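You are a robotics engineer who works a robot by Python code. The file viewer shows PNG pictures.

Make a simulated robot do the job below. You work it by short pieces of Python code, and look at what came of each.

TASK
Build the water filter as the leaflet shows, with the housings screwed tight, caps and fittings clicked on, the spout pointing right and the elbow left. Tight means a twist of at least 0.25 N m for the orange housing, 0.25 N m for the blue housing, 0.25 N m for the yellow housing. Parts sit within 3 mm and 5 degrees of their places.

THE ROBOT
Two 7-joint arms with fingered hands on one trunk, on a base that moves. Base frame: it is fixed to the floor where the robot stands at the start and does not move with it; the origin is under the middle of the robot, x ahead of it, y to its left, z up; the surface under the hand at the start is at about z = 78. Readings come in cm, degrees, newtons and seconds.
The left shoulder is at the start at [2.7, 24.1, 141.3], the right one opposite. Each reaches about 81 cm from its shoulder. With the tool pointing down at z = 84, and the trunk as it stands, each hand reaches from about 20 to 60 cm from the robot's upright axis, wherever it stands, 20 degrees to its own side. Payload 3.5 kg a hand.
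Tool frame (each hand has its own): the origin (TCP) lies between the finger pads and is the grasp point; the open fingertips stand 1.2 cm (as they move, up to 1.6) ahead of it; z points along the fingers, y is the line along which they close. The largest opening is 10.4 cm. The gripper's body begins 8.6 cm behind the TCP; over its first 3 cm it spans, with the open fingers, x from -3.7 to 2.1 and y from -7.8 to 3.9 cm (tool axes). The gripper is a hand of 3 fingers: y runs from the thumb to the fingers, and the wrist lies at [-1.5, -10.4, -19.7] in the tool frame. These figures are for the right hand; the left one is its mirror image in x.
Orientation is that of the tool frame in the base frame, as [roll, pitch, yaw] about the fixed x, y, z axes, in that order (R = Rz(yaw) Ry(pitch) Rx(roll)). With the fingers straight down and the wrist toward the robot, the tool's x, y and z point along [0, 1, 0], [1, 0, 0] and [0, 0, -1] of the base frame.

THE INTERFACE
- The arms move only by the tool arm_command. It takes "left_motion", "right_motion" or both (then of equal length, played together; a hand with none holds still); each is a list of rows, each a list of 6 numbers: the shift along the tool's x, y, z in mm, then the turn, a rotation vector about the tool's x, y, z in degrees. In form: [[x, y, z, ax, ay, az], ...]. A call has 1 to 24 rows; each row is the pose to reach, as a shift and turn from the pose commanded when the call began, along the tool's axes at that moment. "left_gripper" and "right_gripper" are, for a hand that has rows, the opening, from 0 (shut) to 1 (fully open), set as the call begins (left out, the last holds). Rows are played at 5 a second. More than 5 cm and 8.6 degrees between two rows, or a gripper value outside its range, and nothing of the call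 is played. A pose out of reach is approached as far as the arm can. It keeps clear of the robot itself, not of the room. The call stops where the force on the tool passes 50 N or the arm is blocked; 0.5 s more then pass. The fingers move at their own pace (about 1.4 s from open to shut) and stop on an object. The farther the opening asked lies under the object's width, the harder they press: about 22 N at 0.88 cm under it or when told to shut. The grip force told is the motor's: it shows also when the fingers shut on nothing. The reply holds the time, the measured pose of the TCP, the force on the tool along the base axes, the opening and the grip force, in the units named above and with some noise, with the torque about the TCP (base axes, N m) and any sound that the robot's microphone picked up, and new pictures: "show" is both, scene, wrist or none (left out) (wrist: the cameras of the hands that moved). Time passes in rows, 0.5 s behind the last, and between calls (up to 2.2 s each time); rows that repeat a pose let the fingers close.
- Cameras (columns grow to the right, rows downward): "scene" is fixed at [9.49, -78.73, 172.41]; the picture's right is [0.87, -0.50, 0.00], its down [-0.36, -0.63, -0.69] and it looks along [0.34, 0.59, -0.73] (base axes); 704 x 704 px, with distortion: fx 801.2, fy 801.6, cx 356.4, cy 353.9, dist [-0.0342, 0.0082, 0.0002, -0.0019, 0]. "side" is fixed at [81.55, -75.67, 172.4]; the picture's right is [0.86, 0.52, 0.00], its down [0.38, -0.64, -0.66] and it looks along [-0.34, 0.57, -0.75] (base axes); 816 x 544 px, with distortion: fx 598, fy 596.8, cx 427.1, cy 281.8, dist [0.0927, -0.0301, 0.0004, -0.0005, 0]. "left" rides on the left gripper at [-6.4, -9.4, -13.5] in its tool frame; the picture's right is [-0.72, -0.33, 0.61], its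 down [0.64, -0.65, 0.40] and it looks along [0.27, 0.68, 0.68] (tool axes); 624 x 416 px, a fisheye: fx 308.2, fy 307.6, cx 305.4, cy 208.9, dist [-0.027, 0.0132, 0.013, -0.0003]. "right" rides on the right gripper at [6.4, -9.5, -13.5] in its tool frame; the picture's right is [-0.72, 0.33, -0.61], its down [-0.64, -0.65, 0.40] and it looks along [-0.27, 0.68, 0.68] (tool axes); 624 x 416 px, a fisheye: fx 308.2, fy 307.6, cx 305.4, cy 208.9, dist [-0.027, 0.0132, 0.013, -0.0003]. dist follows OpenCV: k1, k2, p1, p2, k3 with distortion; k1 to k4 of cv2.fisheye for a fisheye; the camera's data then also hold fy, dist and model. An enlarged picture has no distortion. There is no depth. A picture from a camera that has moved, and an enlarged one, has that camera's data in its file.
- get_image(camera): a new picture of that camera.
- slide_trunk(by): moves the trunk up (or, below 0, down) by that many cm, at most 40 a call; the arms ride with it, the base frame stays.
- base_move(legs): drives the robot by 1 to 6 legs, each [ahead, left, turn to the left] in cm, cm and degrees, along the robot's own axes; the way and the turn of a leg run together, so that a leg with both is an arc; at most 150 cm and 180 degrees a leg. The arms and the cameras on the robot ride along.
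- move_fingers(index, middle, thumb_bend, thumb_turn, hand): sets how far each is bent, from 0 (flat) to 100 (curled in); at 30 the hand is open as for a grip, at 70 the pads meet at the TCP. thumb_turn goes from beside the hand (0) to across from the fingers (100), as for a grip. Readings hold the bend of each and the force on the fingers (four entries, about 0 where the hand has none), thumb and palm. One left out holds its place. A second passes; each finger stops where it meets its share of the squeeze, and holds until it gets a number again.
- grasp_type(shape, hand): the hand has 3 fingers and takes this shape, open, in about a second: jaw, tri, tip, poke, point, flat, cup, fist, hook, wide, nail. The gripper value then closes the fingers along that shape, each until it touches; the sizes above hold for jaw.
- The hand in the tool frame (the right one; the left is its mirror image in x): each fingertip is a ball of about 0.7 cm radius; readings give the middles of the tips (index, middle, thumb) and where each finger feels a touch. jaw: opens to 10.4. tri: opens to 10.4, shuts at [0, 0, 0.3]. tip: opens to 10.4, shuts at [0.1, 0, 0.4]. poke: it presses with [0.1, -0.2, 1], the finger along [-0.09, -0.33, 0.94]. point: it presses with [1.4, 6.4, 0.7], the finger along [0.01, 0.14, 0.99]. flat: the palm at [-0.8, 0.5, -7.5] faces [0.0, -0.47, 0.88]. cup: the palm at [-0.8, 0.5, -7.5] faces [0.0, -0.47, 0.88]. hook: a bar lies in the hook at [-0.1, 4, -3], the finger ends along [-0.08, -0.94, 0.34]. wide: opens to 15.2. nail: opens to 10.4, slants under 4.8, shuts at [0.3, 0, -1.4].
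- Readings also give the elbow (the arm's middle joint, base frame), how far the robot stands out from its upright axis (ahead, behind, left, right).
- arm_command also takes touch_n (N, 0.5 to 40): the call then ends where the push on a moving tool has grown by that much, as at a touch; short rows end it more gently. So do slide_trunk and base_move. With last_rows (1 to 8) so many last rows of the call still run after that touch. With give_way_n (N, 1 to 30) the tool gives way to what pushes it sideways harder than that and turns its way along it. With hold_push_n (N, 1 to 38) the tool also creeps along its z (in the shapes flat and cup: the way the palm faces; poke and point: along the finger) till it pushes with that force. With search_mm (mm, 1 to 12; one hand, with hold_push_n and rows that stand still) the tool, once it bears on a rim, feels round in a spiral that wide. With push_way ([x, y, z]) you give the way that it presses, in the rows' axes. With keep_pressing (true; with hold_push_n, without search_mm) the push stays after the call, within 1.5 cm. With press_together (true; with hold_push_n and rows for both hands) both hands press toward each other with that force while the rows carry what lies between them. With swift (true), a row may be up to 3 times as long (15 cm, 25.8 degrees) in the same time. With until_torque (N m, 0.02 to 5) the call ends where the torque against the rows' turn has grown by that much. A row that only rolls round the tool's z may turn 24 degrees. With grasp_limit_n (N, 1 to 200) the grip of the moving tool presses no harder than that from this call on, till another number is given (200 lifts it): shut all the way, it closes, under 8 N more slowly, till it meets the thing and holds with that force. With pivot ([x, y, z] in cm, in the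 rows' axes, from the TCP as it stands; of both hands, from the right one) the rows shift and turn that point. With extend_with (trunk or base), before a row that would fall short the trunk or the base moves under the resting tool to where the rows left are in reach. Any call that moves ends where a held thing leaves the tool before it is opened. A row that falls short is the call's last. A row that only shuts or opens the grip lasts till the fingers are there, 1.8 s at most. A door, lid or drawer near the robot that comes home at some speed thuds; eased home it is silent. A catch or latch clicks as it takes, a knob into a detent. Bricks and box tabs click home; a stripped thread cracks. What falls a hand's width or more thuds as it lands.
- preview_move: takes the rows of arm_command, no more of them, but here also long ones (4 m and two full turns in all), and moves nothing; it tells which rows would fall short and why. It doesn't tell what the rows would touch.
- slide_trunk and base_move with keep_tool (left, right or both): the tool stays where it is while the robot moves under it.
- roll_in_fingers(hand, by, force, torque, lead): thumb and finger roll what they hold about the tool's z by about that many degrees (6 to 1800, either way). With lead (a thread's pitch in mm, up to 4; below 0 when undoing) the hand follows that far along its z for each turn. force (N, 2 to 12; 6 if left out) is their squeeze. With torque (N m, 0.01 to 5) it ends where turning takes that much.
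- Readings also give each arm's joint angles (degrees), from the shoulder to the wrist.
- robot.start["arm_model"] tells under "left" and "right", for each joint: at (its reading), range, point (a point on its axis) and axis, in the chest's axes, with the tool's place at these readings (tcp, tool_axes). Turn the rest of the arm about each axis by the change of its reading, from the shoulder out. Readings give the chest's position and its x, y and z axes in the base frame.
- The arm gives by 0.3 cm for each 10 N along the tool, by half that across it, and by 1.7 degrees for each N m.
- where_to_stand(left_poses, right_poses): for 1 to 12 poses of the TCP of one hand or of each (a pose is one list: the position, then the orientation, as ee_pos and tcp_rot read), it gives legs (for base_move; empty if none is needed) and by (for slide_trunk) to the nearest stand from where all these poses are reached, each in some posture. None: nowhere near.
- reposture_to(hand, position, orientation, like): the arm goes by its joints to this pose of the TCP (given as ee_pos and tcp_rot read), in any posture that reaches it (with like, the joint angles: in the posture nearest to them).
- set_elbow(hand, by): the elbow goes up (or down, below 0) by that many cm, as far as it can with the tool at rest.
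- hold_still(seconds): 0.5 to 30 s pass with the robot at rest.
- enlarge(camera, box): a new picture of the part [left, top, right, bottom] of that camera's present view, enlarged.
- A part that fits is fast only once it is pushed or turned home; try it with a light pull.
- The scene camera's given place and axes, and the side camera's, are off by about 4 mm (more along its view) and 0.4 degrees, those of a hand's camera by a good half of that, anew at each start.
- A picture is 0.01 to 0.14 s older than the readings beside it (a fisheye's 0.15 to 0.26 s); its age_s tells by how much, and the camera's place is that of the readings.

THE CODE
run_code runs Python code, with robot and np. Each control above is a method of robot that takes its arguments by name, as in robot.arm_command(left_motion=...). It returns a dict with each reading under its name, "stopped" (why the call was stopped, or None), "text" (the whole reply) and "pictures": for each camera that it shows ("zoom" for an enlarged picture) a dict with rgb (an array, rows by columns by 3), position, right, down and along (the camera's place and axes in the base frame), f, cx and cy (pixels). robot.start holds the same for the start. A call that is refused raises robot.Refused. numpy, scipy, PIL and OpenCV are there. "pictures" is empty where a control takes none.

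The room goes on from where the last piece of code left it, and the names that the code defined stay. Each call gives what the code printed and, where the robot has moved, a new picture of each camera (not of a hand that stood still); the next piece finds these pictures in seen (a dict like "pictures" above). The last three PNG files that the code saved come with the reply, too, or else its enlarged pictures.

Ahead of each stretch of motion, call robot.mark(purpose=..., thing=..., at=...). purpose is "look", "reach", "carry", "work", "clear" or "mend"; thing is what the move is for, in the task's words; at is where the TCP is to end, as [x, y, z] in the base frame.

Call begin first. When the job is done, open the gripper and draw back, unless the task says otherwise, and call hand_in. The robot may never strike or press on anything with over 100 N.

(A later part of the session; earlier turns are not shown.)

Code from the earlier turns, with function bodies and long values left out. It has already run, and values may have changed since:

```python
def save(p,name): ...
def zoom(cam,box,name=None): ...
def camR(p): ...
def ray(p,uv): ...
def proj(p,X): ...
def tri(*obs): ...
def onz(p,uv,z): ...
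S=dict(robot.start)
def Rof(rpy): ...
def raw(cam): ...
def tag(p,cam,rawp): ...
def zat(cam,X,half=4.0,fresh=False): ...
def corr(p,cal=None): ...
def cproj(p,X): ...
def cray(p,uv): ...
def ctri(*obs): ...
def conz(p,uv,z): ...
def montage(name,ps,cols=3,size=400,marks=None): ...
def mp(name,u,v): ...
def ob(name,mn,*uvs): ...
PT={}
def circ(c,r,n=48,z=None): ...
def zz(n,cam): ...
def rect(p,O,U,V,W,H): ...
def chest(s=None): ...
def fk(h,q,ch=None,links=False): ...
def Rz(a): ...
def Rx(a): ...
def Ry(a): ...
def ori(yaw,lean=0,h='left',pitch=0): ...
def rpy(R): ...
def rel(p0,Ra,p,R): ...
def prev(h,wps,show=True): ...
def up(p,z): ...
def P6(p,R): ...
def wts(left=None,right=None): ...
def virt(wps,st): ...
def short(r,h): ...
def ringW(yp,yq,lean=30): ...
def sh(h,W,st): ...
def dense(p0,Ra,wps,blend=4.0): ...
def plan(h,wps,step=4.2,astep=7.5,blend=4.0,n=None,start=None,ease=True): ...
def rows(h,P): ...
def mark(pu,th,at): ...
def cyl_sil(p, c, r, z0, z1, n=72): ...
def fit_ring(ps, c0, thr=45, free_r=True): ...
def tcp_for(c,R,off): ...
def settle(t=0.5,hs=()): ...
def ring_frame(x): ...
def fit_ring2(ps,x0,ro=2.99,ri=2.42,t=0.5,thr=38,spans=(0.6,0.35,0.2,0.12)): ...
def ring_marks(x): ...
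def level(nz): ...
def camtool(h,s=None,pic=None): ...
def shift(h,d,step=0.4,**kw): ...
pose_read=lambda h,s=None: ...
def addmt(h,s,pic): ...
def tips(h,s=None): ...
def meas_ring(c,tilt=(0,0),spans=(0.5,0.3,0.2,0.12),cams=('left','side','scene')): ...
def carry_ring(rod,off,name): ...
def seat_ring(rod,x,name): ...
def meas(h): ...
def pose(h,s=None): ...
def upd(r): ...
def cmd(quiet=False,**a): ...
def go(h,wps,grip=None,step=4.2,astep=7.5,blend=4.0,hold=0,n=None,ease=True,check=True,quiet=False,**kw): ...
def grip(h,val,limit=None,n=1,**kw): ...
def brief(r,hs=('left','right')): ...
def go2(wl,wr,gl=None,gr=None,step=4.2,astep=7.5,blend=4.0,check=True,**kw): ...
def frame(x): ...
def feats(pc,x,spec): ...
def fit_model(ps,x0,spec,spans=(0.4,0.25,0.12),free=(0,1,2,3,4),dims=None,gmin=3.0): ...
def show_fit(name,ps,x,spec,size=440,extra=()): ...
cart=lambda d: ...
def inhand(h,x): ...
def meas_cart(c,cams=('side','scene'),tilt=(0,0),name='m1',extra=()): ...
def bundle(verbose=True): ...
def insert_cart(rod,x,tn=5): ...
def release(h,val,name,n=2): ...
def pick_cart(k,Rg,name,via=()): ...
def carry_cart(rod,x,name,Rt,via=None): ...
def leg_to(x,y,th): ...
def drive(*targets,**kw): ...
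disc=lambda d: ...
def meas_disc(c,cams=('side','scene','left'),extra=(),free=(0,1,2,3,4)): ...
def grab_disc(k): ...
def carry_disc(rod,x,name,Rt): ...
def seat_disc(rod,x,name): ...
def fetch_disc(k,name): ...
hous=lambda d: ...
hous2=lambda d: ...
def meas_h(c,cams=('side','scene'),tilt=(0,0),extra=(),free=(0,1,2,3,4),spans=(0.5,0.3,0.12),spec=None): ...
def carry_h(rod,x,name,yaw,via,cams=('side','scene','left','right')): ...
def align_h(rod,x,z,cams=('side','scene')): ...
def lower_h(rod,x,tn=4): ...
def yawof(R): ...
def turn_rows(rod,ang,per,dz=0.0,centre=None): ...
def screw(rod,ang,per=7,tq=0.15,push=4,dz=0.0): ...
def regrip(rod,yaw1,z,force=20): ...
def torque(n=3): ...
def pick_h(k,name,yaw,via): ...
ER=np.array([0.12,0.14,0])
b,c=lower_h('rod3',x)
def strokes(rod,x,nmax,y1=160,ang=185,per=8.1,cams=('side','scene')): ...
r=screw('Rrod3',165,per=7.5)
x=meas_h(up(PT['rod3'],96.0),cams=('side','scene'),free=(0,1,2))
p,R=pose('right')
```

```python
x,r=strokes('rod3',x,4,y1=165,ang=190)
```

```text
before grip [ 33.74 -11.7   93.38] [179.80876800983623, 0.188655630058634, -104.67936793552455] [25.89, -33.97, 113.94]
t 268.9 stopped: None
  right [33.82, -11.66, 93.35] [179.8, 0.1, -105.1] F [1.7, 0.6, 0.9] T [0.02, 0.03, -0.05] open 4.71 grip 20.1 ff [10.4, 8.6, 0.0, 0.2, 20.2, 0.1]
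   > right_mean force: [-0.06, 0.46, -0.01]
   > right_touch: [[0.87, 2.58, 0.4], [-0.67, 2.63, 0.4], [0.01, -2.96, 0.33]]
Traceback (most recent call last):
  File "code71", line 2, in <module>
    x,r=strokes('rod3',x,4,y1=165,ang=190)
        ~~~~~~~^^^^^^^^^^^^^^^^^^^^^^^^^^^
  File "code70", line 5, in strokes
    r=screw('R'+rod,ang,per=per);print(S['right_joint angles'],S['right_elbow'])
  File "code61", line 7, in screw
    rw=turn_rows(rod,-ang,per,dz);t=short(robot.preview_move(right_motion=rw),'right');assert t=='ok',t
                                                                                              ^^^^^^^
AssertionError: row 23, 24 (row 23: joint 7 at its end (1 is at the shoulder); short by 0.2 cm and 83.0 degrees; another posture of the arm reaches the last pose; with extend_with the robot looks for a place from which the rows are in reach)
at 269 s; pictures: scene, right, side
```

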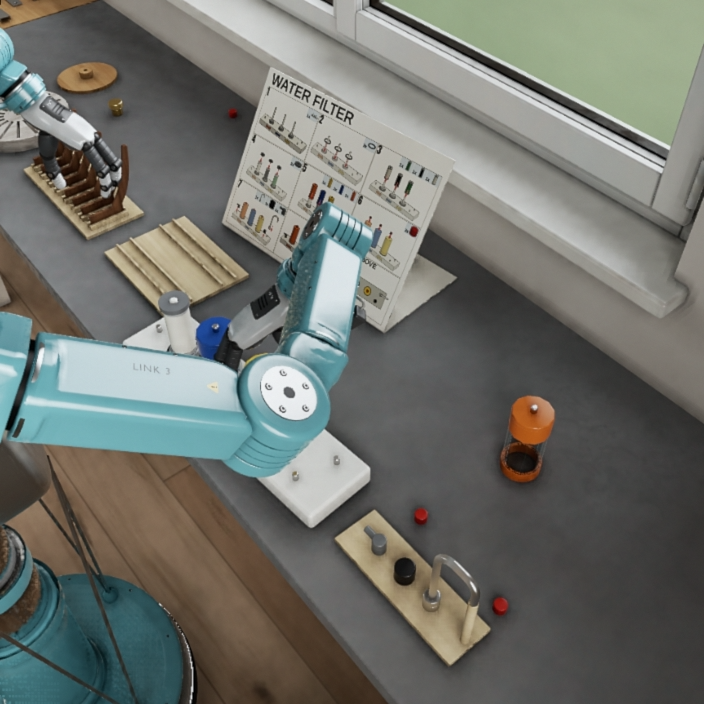

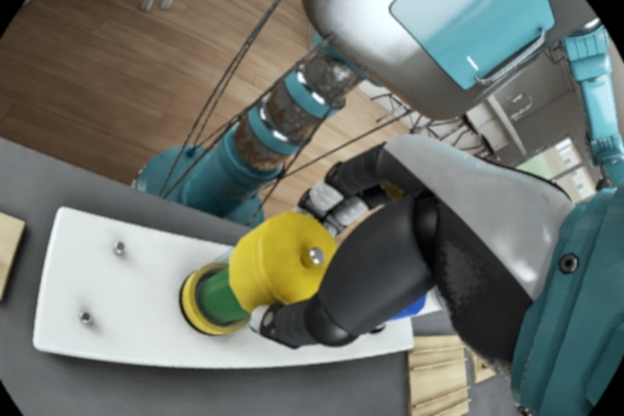

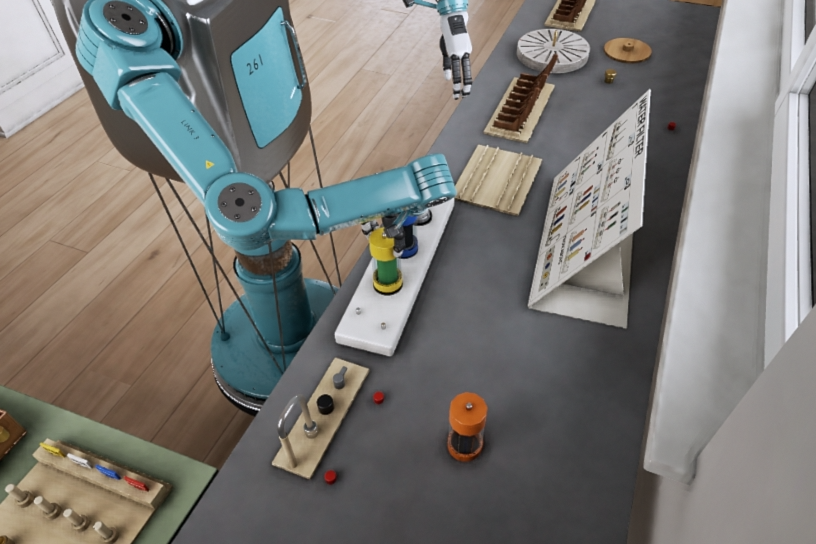

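```python
def turn_rows(rod,ang,per,dz=0.0,centre=None):
    p,R=pose('right');c=up(PT[rod] if centre is None else centre,p[2]);n=int(np.ceil(abs(ang)/per));ax=R.T@[0,0,1]
    return [[float(v) for v in list(R.T@(c+Rz(a)@(p-c)+[0,0,dz*a/ang]-p)*10)+list(ax*a)] for a in np.linspace(0,ang,n+1)[1:]]
r=screw('Rrod3',190,per=8.1)
x=meas_h(up(PT['rod3'],x[2]-0.1),cams=('side','scene'),free=(0,1,2))
assert r['stopped'] is None
x,r=strokes('rod3',x,3,y1=165,ang=190)
```

```text
t 274.2 stopped: None
  right [34.09, -11.92, 93.24] [179.9, 0.4, 65.0] F [-3.0, -4.9, 2.9] T [0.02, 0.05, 0.04] open 4.62 grip 20.0 ff [10.5, 10.3, 0.0, 0.0, 19.8, 0.0]
   > right_touch: [[0.77, 2.55, 0.4], [-0.67, 2.48, 0.28], [0.0, -3.02, 0.3]]
turned 189.9 yaw -25.0 dz -0.11 z 93.24
housing [ 33.9  -11.89  95.91   0.     0.  ] 0.019 293 bottom [ 33.9  -11.89  82.71] [-0.02 -0.26 -2.67] [-0.01  0.   -1.  ]
before grip [ 33.89 -11.54  93.2 ] [-179.8523315411827, -0.0043562712472426535, -104.74140742813374] [25.82, -33.33, 113.49]
t 280.5 stopped: None
  right [33.89, -11.46, 93.16] [-179.8, -0.1, -105.0] F [-1.0, -1.3, -0.4] T [0.03, 0.03, 0.03] open 4.88 grip 19.4 ff [7.4, 7.7, 0.0, 0.1, 15.4, 0.0]
   > right_mean force: [-0.55, 0.33, 0.26]
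   > right_touch: [[0.71, 2.69, 0.43], [-0.8, 2.52, 0.41], [0.02, -3.01, 0.3]]
t 285.7 stopped: None
  right [34.07, -12.09, 92.94] [180.0, -0.6, 65.1] F [1.8, -0.8, 5.0] T [0.0, -0.02, 0.03] open 4.66 grip 19.4 ff [10.6, 11.0, 0.0, 0.1, 20.1, 0.1]
   > right_touch: [[0.69, 2.61, 0.36], [-0.92, 2.49, 0.36], [-0.05, -3.02, 0.35]]
turned 189.9 yaw -24.9 dz -0.29 z 92.91
[21.1, 20.8, -40.0, 122.1, -10.2, -113.4, 73.9] [12.64, -32.1, 101.39]
housing [ 33.89 -11.92  95.83   0.     0.  ] 0.018 287 bottom [ 33.89 -11.92  82.63] [ 0.06 -0.26 -2.92] [ 0.01 -0.   -1.  ]
before grip [ 33.9  -11.66  93.11] [179.65516695973633, -0.46023760298171146, -104.6544121496091] [25.88, -33.59, 113.71]
t 291.7 stopped: None
  right [33.97, -11.6, 93.01] [179.7, -0.6, -104.9] F [2.1, -0.7, 0.1] T [-0.03, 0.0, 0.04] open 4.81 grip 20.1 ff [9.0, 8.3, 0.0, 0.0, 19.2, 0.0]
   > right_mean force: [-0.13, 0.08, -0.07]
   > right_touch: [[0.79, 2.62, 0.47], [-0.86, 2.57, 0.4], [0.0, -2.94, 0.31]]
t 297.0 stopped: None
  right [34.08, -11.88, 92.84] [179.6, -1.1, 65.1] F [-0.4, -3.2, 5.0] T [-0.01, 0.05, 0.02] open 4.65 grip 20.0 ff [11.0, 11.2, 0.1, 0.0, 20.8, 0.0]
   > right_touch: [[0.73, 2.61, 0.35], [-0.77, 2.55, 0.38], [0.01, -2.98, 0.35]]
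turned 190.0 yaw -24.9 dz -0.18 z 92.9
[20.8, 20.6, -40.1, 122.4, -11.0, -113.1, 73.8] [12.33, -31.95, 101.0]
housing [ 33.89 -11.93  95.73   0.     0.  ] 0.021 288 bottom [ 33.89 -11.93  82.53] [-0.11 -0.16 -2.83] [ 0.02  0.01 -1.  ]
before grip [ 33.86 -11.65  93.05] [179.71772896722968, -0.020439897216032767, -104.90806230638283] [25.7, -33.68, 113.75]
t 303.7 stopped: None
  right [33.91, -11.43, 92.96] [179.8, -0.2, -105.1] F [-0.1, 1.1, -0.5] T [-0.04, -0.02, -0.02] open 4.69 grip 19.8 ff [9.5, 10.0, 0.0, 0.0, 19.0, 0.0]
   > right_mean force: [-0.31, 0.47, 0.31]
   > right_touch: [[0.96, 2.69, 0.43], [-0.64, 2.6, 0.4], [-0.06, -3.0, 0.31]]
t 309.0 stopped: None
  right [34.02, -11.78, 92.99] [179.7, -0.3, 64.7] F [0.4, -0.6, 3.5] T [0.03, -0.01, 0.05] open 4.64 grip 20.3 ff [10.6, 9.1, 0.1, 0.0, 19.1, 0.1]
   > right_touch: [[0.77, 2.56, 0.48], [-0.77, 2.5, 0.47], [-0.04, -3.02, 0.3]]
turned 190.1 yaw -25.3 dz -0.06 z 92.96
[21.5, 20.6, -40.7, 121.7, -10.8, -113.9, 74.3] [12.92, -31.95, 101.36]
housing [ 33.89 -11.9   95.6    0.     0.  ] 0.02 288 bottom [ 33.89 -11.9   82.4 ] [-0.12 -0.17 -2.64] [ 0.    0.01 -1.  ]
at 309 s; pictures: scene, right, side, m1.png
```

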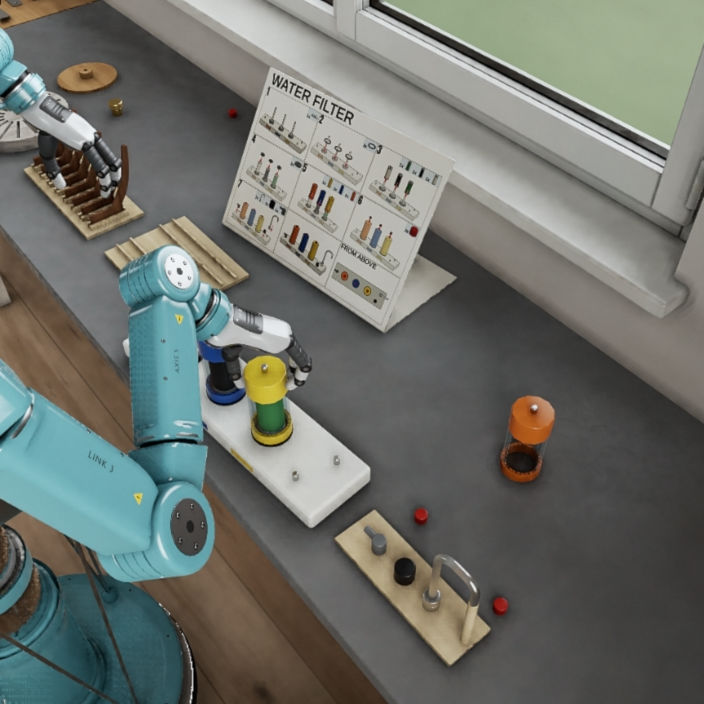

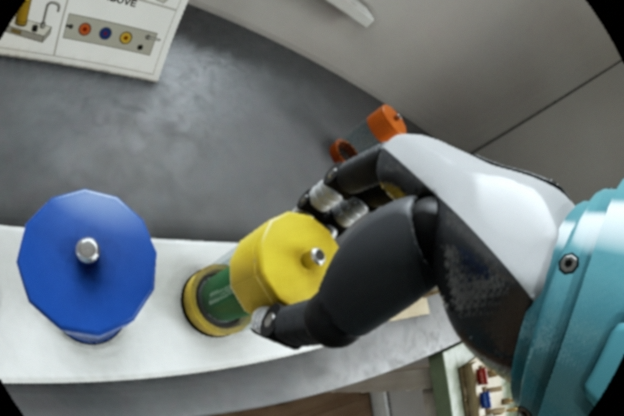

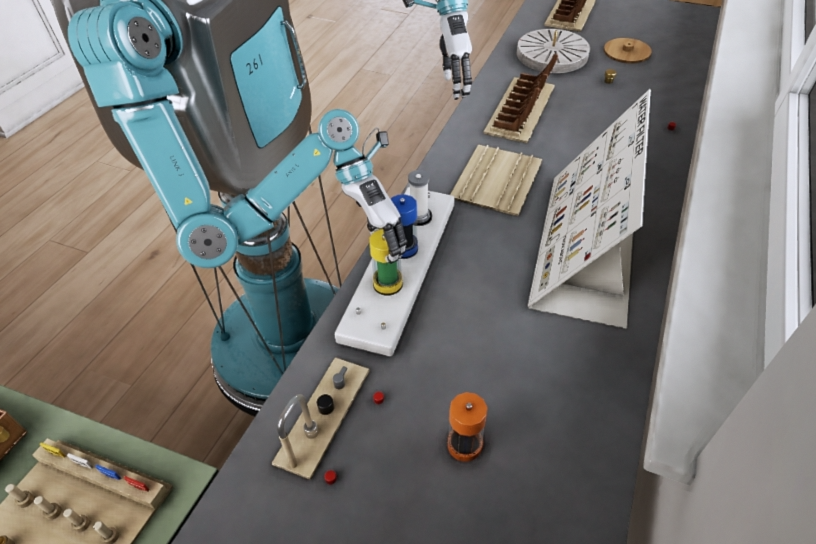

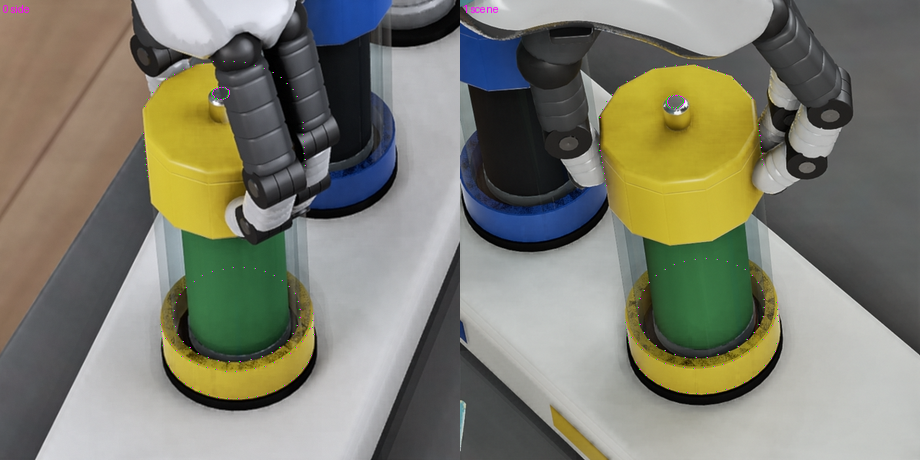

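```python
regrip('Rrod3',165,x[2]-2.65)
r=screw('Rrod3',148,per=7.5)
if r['stopped'] is None:
    r=screw('Rrod3',42,per=1.8,tq=0.36,push=None)
else:
    r=screw('Rrod3',24,per=1.2,tq=max(0.37-S['right_wrist_torque'][2],0.05),push=None)
torque(1)
x=meas_h(up(PT['rod3'],95.55),cams=('side','scene'),free=(0,1,2))
```

```text
before grip [ 33.89 -11.65  92.94] [179.58867109686264, -0.004510555621907195, -104.78004861802603] [25.84, -33.8, 113.85]
t 314.8 stopped: None
  right [34.02, -11.5, 92.92] [179.8, 0.0, -104.9] F [1.2, -0.3, -0.6] T [-0.01, 0.0, 0.0] open 4.93 grip 20.4 ff [7.5, 7.1, 0.1, 0.0, 15.9, 0.0]
   > right_mean force: [-0.06, 0.08, 0.12]
   > right_touch: [[0.69, 2.67, 0.41], [-0.82, 2.57, 0.42], [-0.02, -2.96, 0.32]]
t 319.2 stopped: None
  right [34.15, -11.75, 92.72] [179.7, 0.2, 107.2] F [-0.2, -0.1, 3.1] T [0.01, 0.05, 0.03] open 4.67 grip 19.4 ff [11.0, 9.7, 0.1, 0.0, 19.1, 0.1]
   > right_touch: [[0.69, 2.7, 0.38], [-0.94, 2.61, 0.43], [0.13, -2.97, 0.32]]
turned 148.0 yaw 17.1 dz -0.14 z 92.82
t 325.8 stopped: stopped in row 24 (right hand): the torque grew by the amount asked; the commanded pose is now the measured one
  right [33.96, -11.88, 92.78] [179.6, 0.3, 68.0] F [-0.2, -1.6, 0.0] T [0.0, 0.04, 0.38] open 4.66 grip 19.7 ff [11.8, 10.0, 0.0, 0.0, 19.4, 0.1]
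   > right_touch: [[0.7, 2.69, 0.37], [-0.88, 2.57, 0.38], [-0.01, -2.9, 0.28]]
turned 39.1 yaw -22.0 dz -0.02 z 92.8
torque [0.37] F [0.06, -1.37, 0.63] []
housing [ 33.9  -11.91  95.49   0.     0.  ] 0.019 293 bottom [ 33.9  -11.91  82.29] [-0.11 -0.14 -2.7 ] [-0.    0.01 -1.  ]
at 326 s; pictures: scene, right, side, m1.png
```

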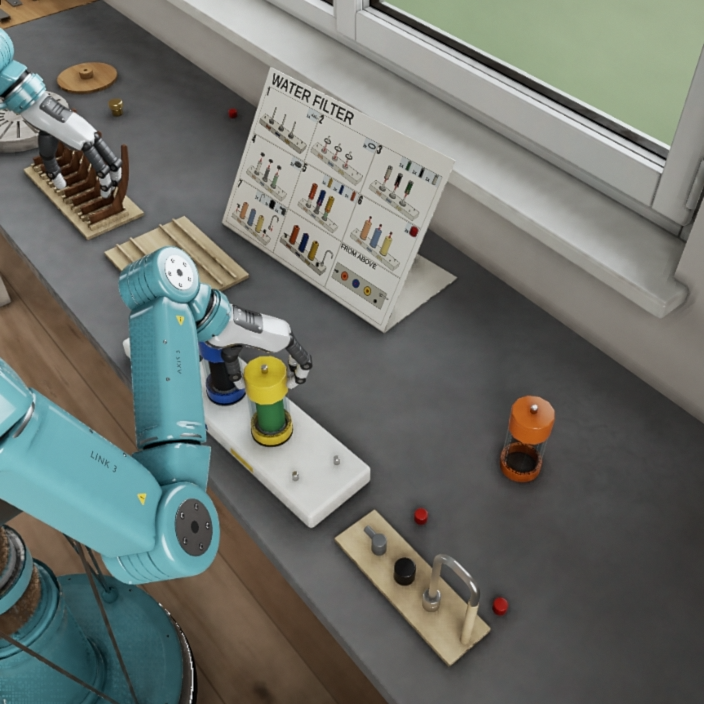

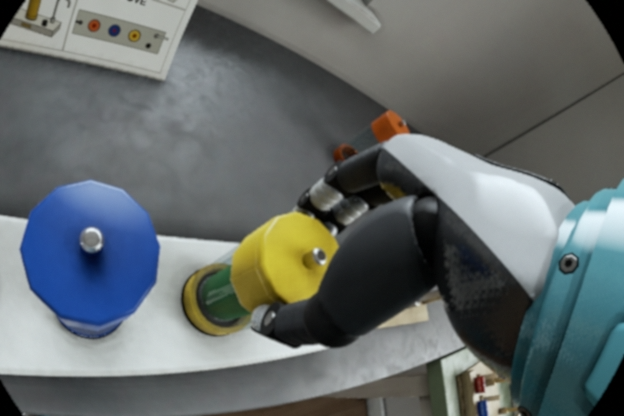

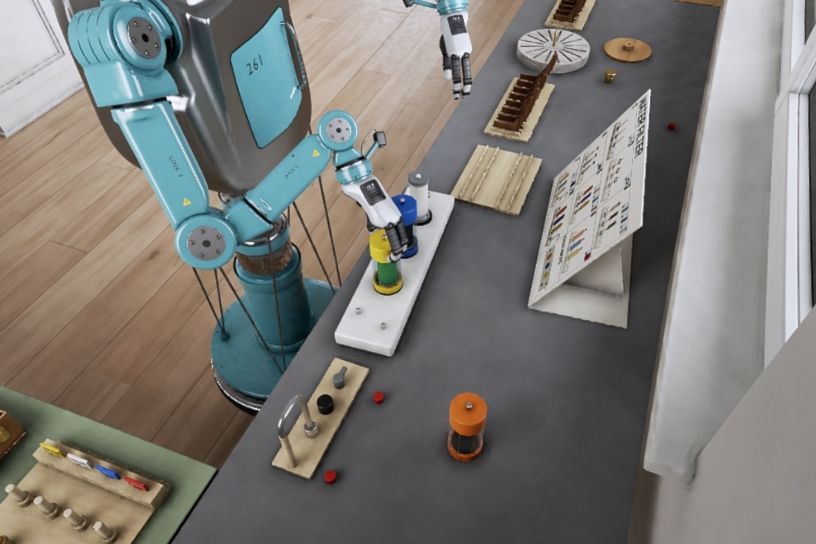

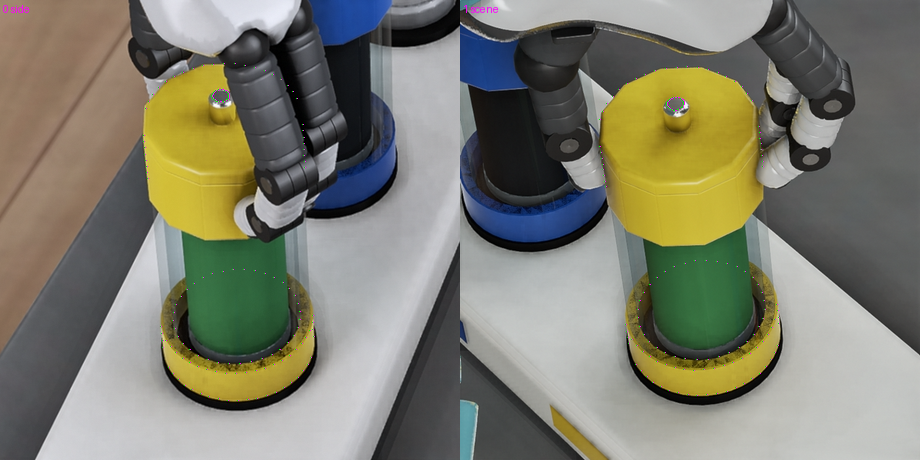

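```python
release('right',0.75,'yellow housing')
p0,Ra=pose('right')
PT['org_r']=PT['org']+ER
x=pick_h('org_r','orange housing',0,[(up(p0,101),Ra,3)])
p0,Ra=pose('right')
for y in (120,135,150):
    print(y,short(prev('right',[(up(p0,108),ori(45)),(up(PT['rod1'],106),ori(y)),(up(PT['rod1'],93),ori(y))]+[(up(PT['rod1'],93),ori(a)) for a in (100,60,30,10,0,-10,-20)],False),'right'))
```

```text
t 330.9 stopped: None
  right [63.24, -32.32, 93.04] [-179.9, 0.0, 90.1] F [0.3, 1.0, 0.8] T [-0.01, 0.01, 0.0] open 7.85 grip 0.0 ff [0.0, 0.0, 0.0, 0.0, 0.0, 0.1]
t 331.7 stopped: None
  right [63.2, -32.09, 88.6] [-179.9, -0.1, 90.2] F [-0.5, 0.4, 0.4] T [0.05, -0.01, 0.0] open 7.85 grip 0.1 ff [0.0, 0.1, 0.0, 0.0, 0.0, 0.0]
[ 63.29 -32.28  88.68] [ 63.29 -32.4   88.7 ]
t 333.2 stopped: None
  right [63.19, -32.11, 88.57] [-179.9, 0.0, 90.1] F [0.2, 0.2, 0.9] T [0.0, -0.02, -0.01] open 4.57 grip 20.1 ff [9.1, 10.1, 0.0, 0.0, 19.5, 0.0]
   > right_mean force: [0.06, 0.01, 0.12]
   > right_touch: [[0.85, 2.49, 0.4], [-0.75, 2.65, 0.34], [-0.04, -2.88, 0.26]]
housing [ 63.05 -32.63  91.35   0.27   0.1 ] 0.024 409 bottom [ 63.03 -32.57  78.15] [-0.38 -0.24 -2.68] [-0.  0. -1.]
120 ok
135 ok
150 ok
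at 333 s; pictures: scene, right, side, m1.png
```

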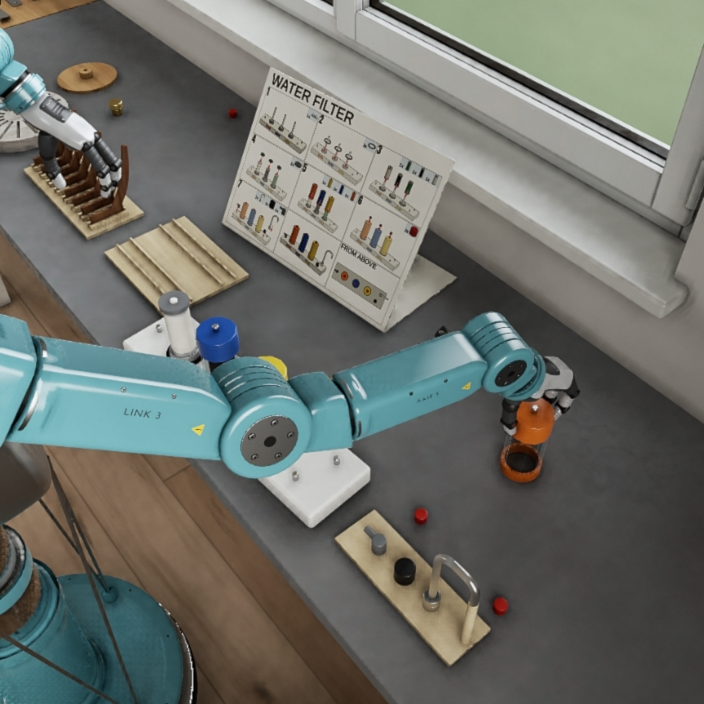

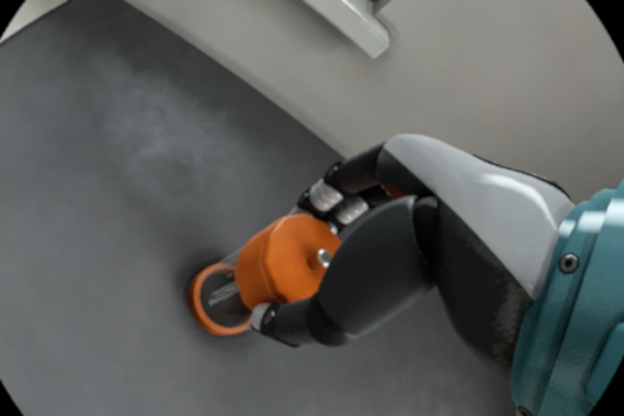

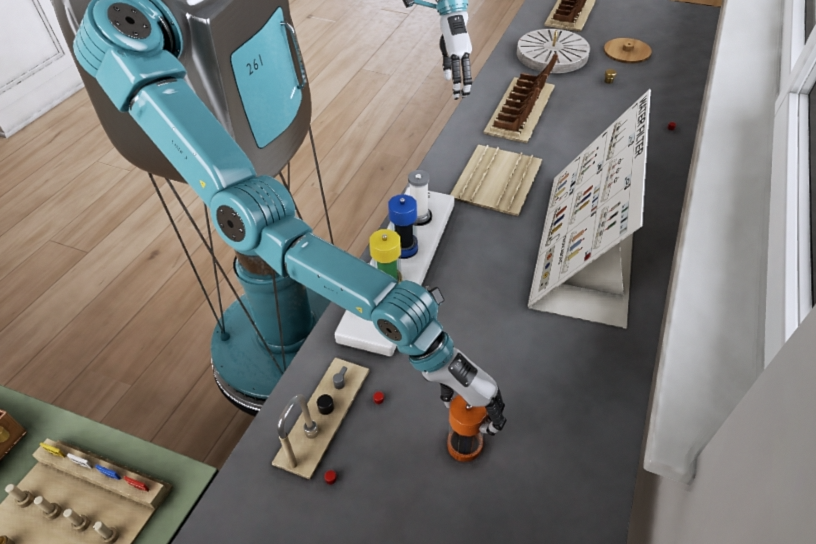

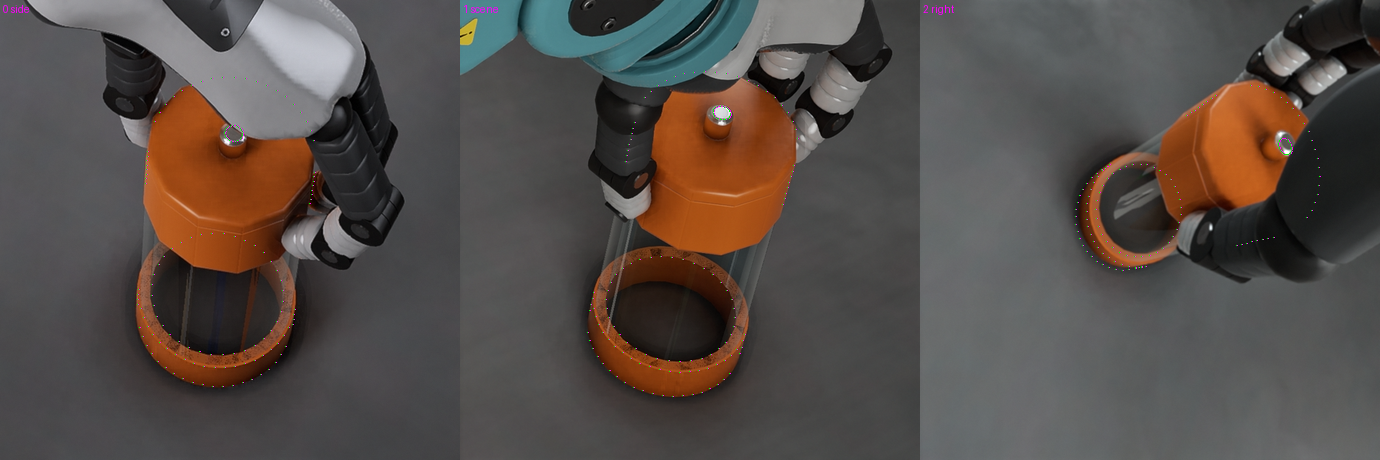

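```python
PT['d_Rrod1']=PT['d_rod1']+ER
xr=x.copy();xr[:3]+=ER
p0,Ra=pose('right')
x=carry_h('Rrod1',xr,'orange housing over the white cartridge',135,[(p0+[0,0,3],Ra,1.5),(up(p0,109)+[-5,5,0],ori(40),9)],cams=('side','scene'))
print(PT['d_rod1'])
```

```text
t 337.4 stopped: None
  right [28.61, 8.57, 104.37] [-179.9, 0.1, -135.1] F [0.4, 0.6, -0.9] T [-0.02, -0.01, 0.04] open 4.57 grip 19.9 ff [10.2, 9.9, 0.1, 0.1, 19.8, 0.0]
   > right_touch: [[0.78, 2.47, 0.43], [-0.86, 2.6, 0.44], [0.01, -2.9, 0.29]]
predicted bottom [28.92  8.61 93.75] [26.67, -21.96, 114.39] [63.3, 9.3, -53.2, 84.9, 85.8, -93.8, -54.8]
housing [ 28.88   8.64 107.04   0.09   0.25] 0.019 278 bottom [28.82  8.66 93.84] [-0.22 -0.1  -2.77] [-0.01 -0.01 -1.  ]
[28.8   8.66 92.99]
[28.68  8.52 92.99]
at 337 s; pictures: scene, right, side, m1.png
```

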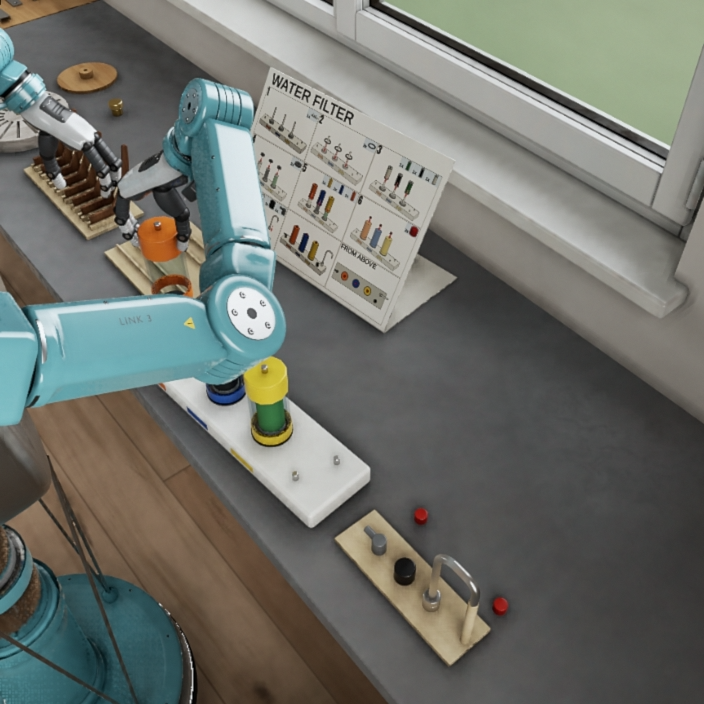

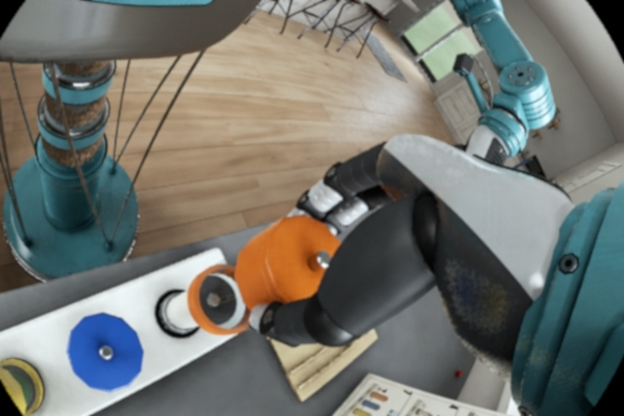

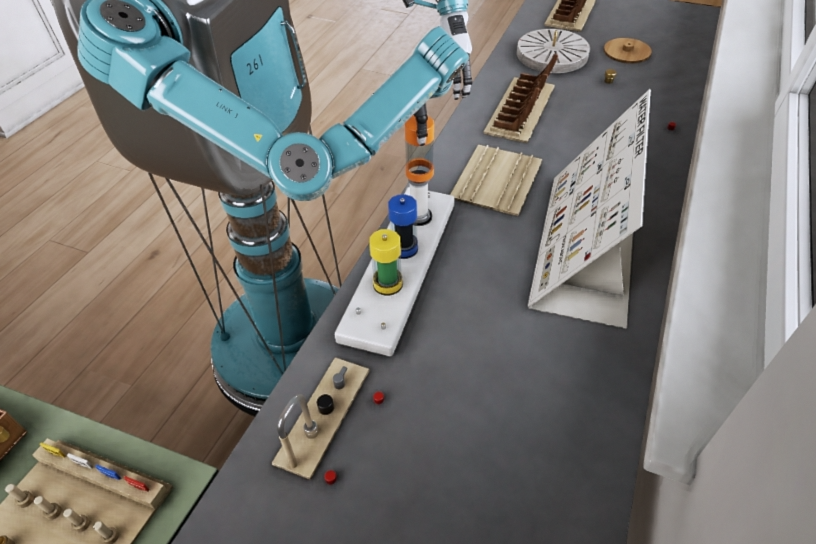

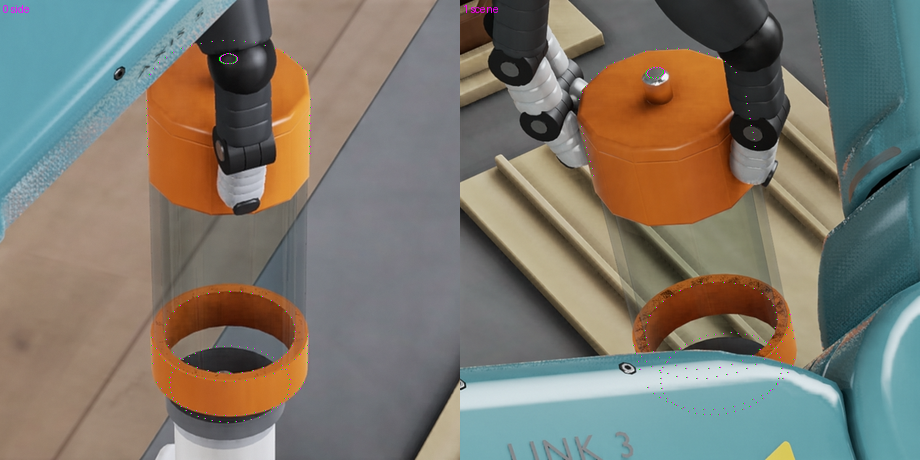

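```python
b,c=lower_h('rod1',x)
assert b[2]<83.1
mark('work','orange housing, screw it tight',pose('right')[0]-[0,0,0.6])
for a in (140,150,160): print(a,short(robot.preview_move(right_motion=turn_rows('Rrod1',-a,7.5)),'right'))
r=screw('Rrod1',145,per=7.5);print(S['right_joint angles'],S['right_elbow'])
x=meas_h(up(PT['rod1'],96.05),cams=('side','scene','left'),free=(0,1,2))
p,R=pose('right')
for y in (150,160,170,175):
    rw=[[0,0,0,0,0,-(y-yawof(R))*t] for t in np.linspace(0,1,16)[1:]]
    print(y,short(robot.preview_move(right_motion=rw),'right'))
```

```text
t 343.3 stopped: stopped in row 20 (right hand): the force on the tool changed by as much as was asked; the commanded pose now lies on the row's line, as far along as the tool got
  right [28.39, 8.56, 93.27] [-179.9, 0.2, -135.2] F [-0.4, -1.0, 1.5] T [-0.01, -0.02, -0.01] open 4.6 grip 19.8 ff [11.1, 11.0, 0.0, 0.0, 20.6, 0.1]
   > right_touch: [[0.7, 2.55, 0.47], [-0.84, 2.61, 0.34], [-0.02, -2.89, 0.32]]
bottom [28.61  8.63 82.83]
140 ok
150 ok
160 ok
t 347.7 stopped: None
  right [29.17, 8.84, 93.18] [-179.9, -0.2, 79.9] F [-3.6, -2.4, 2.5] T [-0.01, 0.0, 0.03] open 4.49 grip 20.6 ff [8.3, 9.9, 0.1, 0.0, 20.1, 0.0]
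   > right_touch: [[0.76, 2.28, 0.47], [-0.81, 2.44, 0.37], [-0.1, -3.08, 0.3]]
turned 144.9 yaw -10.1 dz -0.07 z 93.19
[27.9, -9.9, -53.7, 97.2, -24.2, -109.6, 68.8] [11.09, -15.74, 102.17]
housing [28.68  8.46 96.02  0.    0.  ] 0.028 402 bottom [28.68  8.46 82.82] [-0.45 -0.43 -2.82] [ 0. -0. -1.]
150 ok
160 ok
170 ok
175 ok
at 348 s; pictures: scene, right, side, m1.png
```

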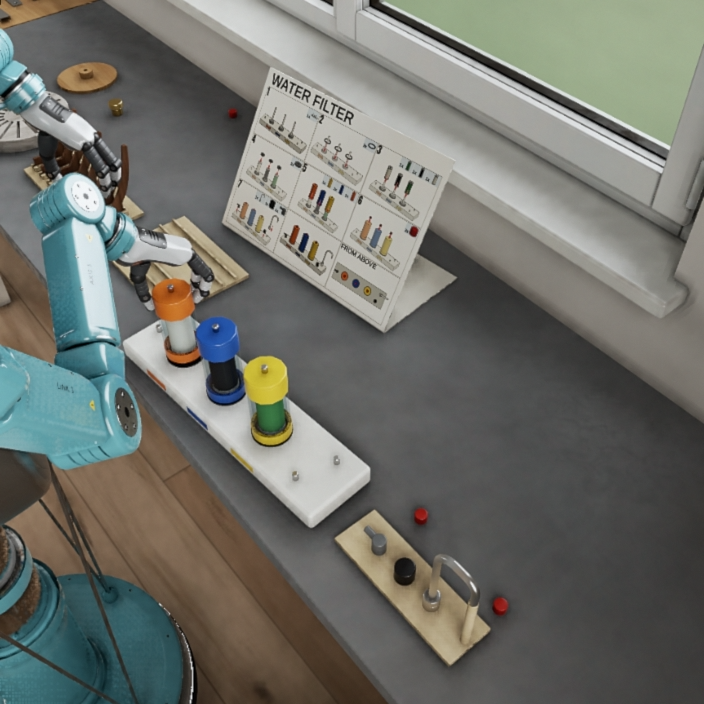

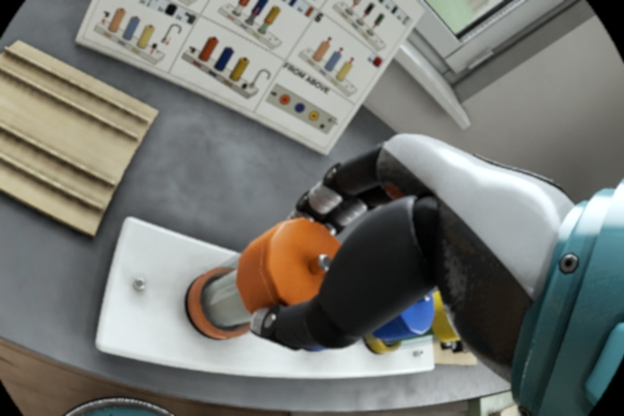

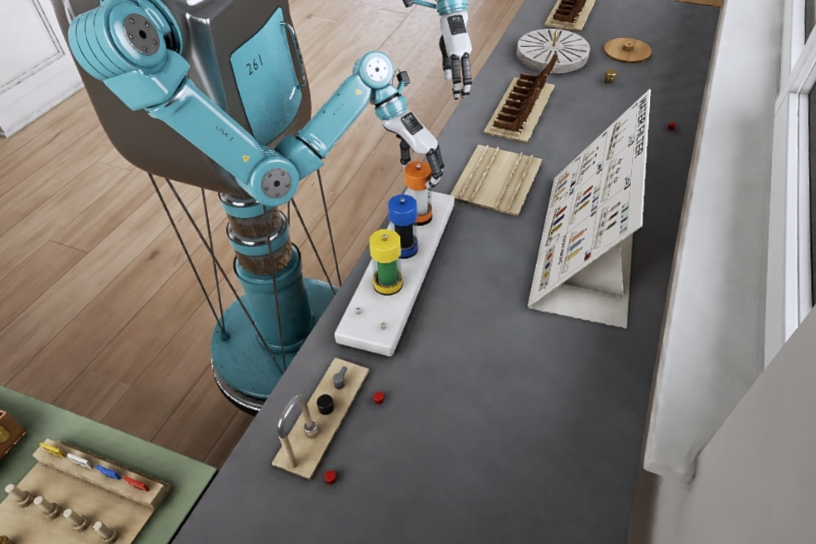

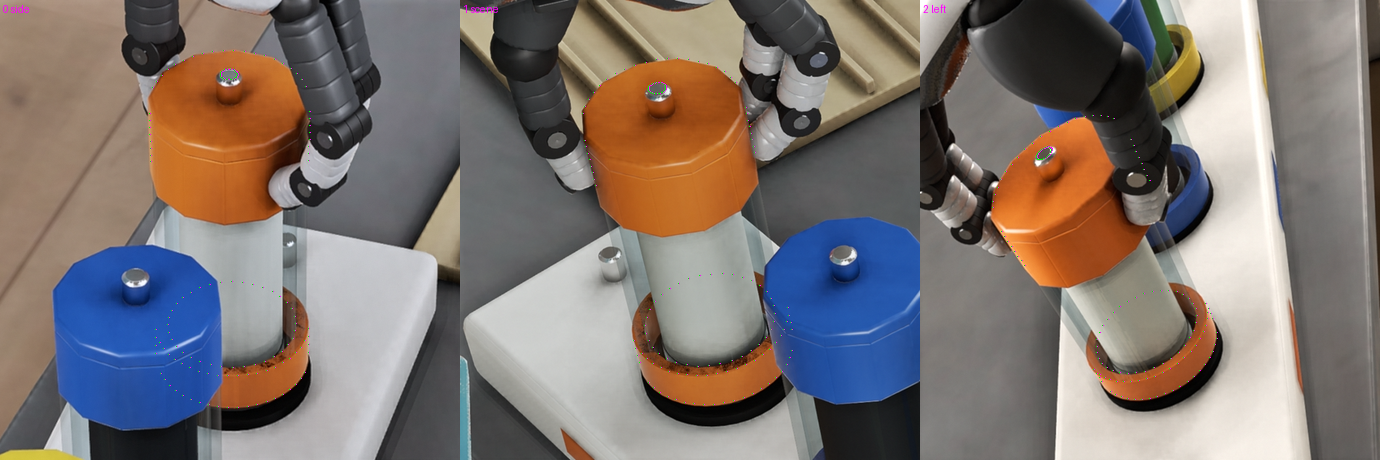

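```python
x,r=strokes('rod1',x,4,y1=175,ang=195,per=8.2)
```

```text
before grip [28.63  8.44 93.22] [-179.88955118713218, -0.19695886483387992, -94.88098077596564] [25.91, -15.27, 116.79]
t 354.1 stopped: None
  right [28.53, 8.53, 93.22] [-180.0, 0.0, -95.1] F [-1.1, -1.1, -0.1] T [0.02, -0.04, -0.04] open 4.68 grip 19.9 ff [9.3, 10.8, 0.0, 0.0, 19.4, 0.0]
   > right_mean force: [-0.66, -0.07, 0.04]
   > right_touch: [[0.82, 2.53, 0.45], [-0.72, 2.6, 0.44], [-0.06, -3.06, 0.3]]
t 359.4 stopped: None
  right [29.03, 8.7, 93.06] [-180.0, 0.2, 70.0] F [-1.3, -1.0, 3.9] T [0.01, 0.01, 0.05] open 4.59 grip 20.1 ff [8.5, 10.3, 0.0, 0.0, 19.2, 0.0]
   > right_touch: [[0.8, 2.3, 0.33], [-0.84, 2.48, 0.41], [-0.21, -3.06, 0.34]]
turned 194.8 yaw -19.9 dz -0.16 z 93.07
[34.8, -8.8, -59.7, 92.5, -16.8, -116.5, 84.3] [14.19, -15.44, 103.77]
housing [28.66  8.48 95.87  0.    0.  ] 0.028 263 bottom [28.66  8.48 82.67] [-0.35 -0.29 -2.8 ] [-0. -0. -1.]
before grip [28.73  8.56 93.09] [-179.97506691035932, -0.10380559322823106, -95.46989732722383] [26.14, -14.94, 116.53]
t 366.4 stopped: None
  right [28.71, 8.67, 93.16] [179.9, -0.1, -95.5] F [0.4, 0.7, 0.2] T [-0.02, -0.01, -0.08] open 4.87 grip 19.7 ff [8.9, 8.9, 0.0, 0.0, 17.8, 0.1]
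   > right_mean force: [-0.61, 0.27, 0.12]
   > right_touch: [[0.87, 2.75, 0.38], [-0.63, 2.7, 0.38], [-0.01, -2.79, 0.26]]
t 371.8 stopped: None
  right [28.85, 8.53, 92.91] [179.5, -0.2, 69.9] F [-2.3, -0.6, 3.5] T [0.03, 0.08, 0.05] open 4.66 grip 19.7 ff [9.7, 11.0, 0.0, 0.0, 20.7, 0.0]
   > right_touch: [[0.79, 2.62, 0.47], [-0.73, 2.59, 0.35], [-0.06, -2.92, 0.26]]
turned 194.7 yaw -20.2 dz -0.12 z 92.95
[34.0, -8.6, -59.8, 93.2, -17.8, -116.5, 84.5] [13.89, -15.49, 103.56]
housing [28.66  8.49 95.76  0.    0.  ] 0.026 261 bottom [28.66  8.49 82.56] [-0.11 -0.18 -2.81] [ 0.    0.01 -1.  ]
before grip [28.59  8.62 93.  ] [179.67568479668006, 0.05089667230033358, -95.00196522670477] [25.95, -15.11, 116.81]
t 378.7 stopped: None
  right [28.57, 8.64, 92.9] [-179.9, 0.0, -95.1] F [0.3, -0.4, -1.0] T [0.03, -0.04, -0.04] open 4.74 grip 19.9 ff [9.2, 9.7, 0.0, 0.0, 18.9, 0.0]
   > right_mean force: [0.06, 0.02, 0.03]
   > right_touch: [[0.82, 2.61, 0.37], [-0.77, 2.56, 0.38], [-0.02, -3.02, 0.3]]
t 383.9 stopped: None
  right [28.91, 8.67, 92.83] [-179.8, -0.2, 69.9] F [0.5, -1.4, 6.1] T [0.02, -0.05, 0.07] open 4.57 grip 19.7 ff [10.0, 11.5, 0.0, 0.0, 20.3, 0.0]
   > right_touch: [[0.66, 2.59, 0.46], [-0.77, 2.51, 0.35], [-0.04, -3.16, 0.34]]
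turned 195.1 yaw -20.1 dz -0.17 z 92.81
[35.2, -8.0, -60.5, 92.8, -15.3, -116.5, 85.9] [14.48, -15.37, 103.81]
housing [28.66  8.47 95.66  0.    0.  ] 0.024 265 bottom [28.66  8.47 82.46] [-0.18 -0.25 -2.85] [ 0. -0. -1.]
before grip [28.56  8.59 92.97] [179.7712264126192, -0.10483382909978829, -94.75788856918697] [26.08, -14.84, 117.04]
t 390.9 stopped: None
  right [28.45, 8.65, 92.97] [179.9, 0.0, -94.9] F [-0.8, 0.4, -0.3] T [-0.03, -0.02, 0.0] open 4.7 grip 19.3 ff [9.0, 10.0, 0.1, 0.0, 19.1, 0.0]
   > right_mean force: [-0.36, 0.3, 0.2]
   > right_touch: [[0.78, 2.62, 0.41], [-0.69, 2.59, 0.39], [-0.08, -2.99, 0.27]]
t 396.3 stopped: None
  right [29.0, 8.48, 92.69] [179.9, 0.3, 70.0] F [-4.0, -3.1, 5.8] T [0.01, 0.07, 0.05] open 4.59 grip 19.9 ff [8.5, 9.8, 0.1, 0.2, 20.9, 0.0]
   > right_touch: [[0.77, 2.33, 0.39], [-0.68, 2.5, 0.4], [-0.1, -3.12, 0.3]]
turned 195.2 yaw -20.0 dz -0.27 z 92.71
[35.5, -7.8, -61.1, 92.5, -15.2, -116.5, 86.1] [14.67, -15.47, 103.78]
housing [28.66  8.44 95.59  0.    0.  ] 0.025 260 bottom [28.66  8.44 82.39] [-0.14 -0.35 -2.88] [-0.  0. -1.]
at 396 s; pictures: scene, right, side, m1.png
```

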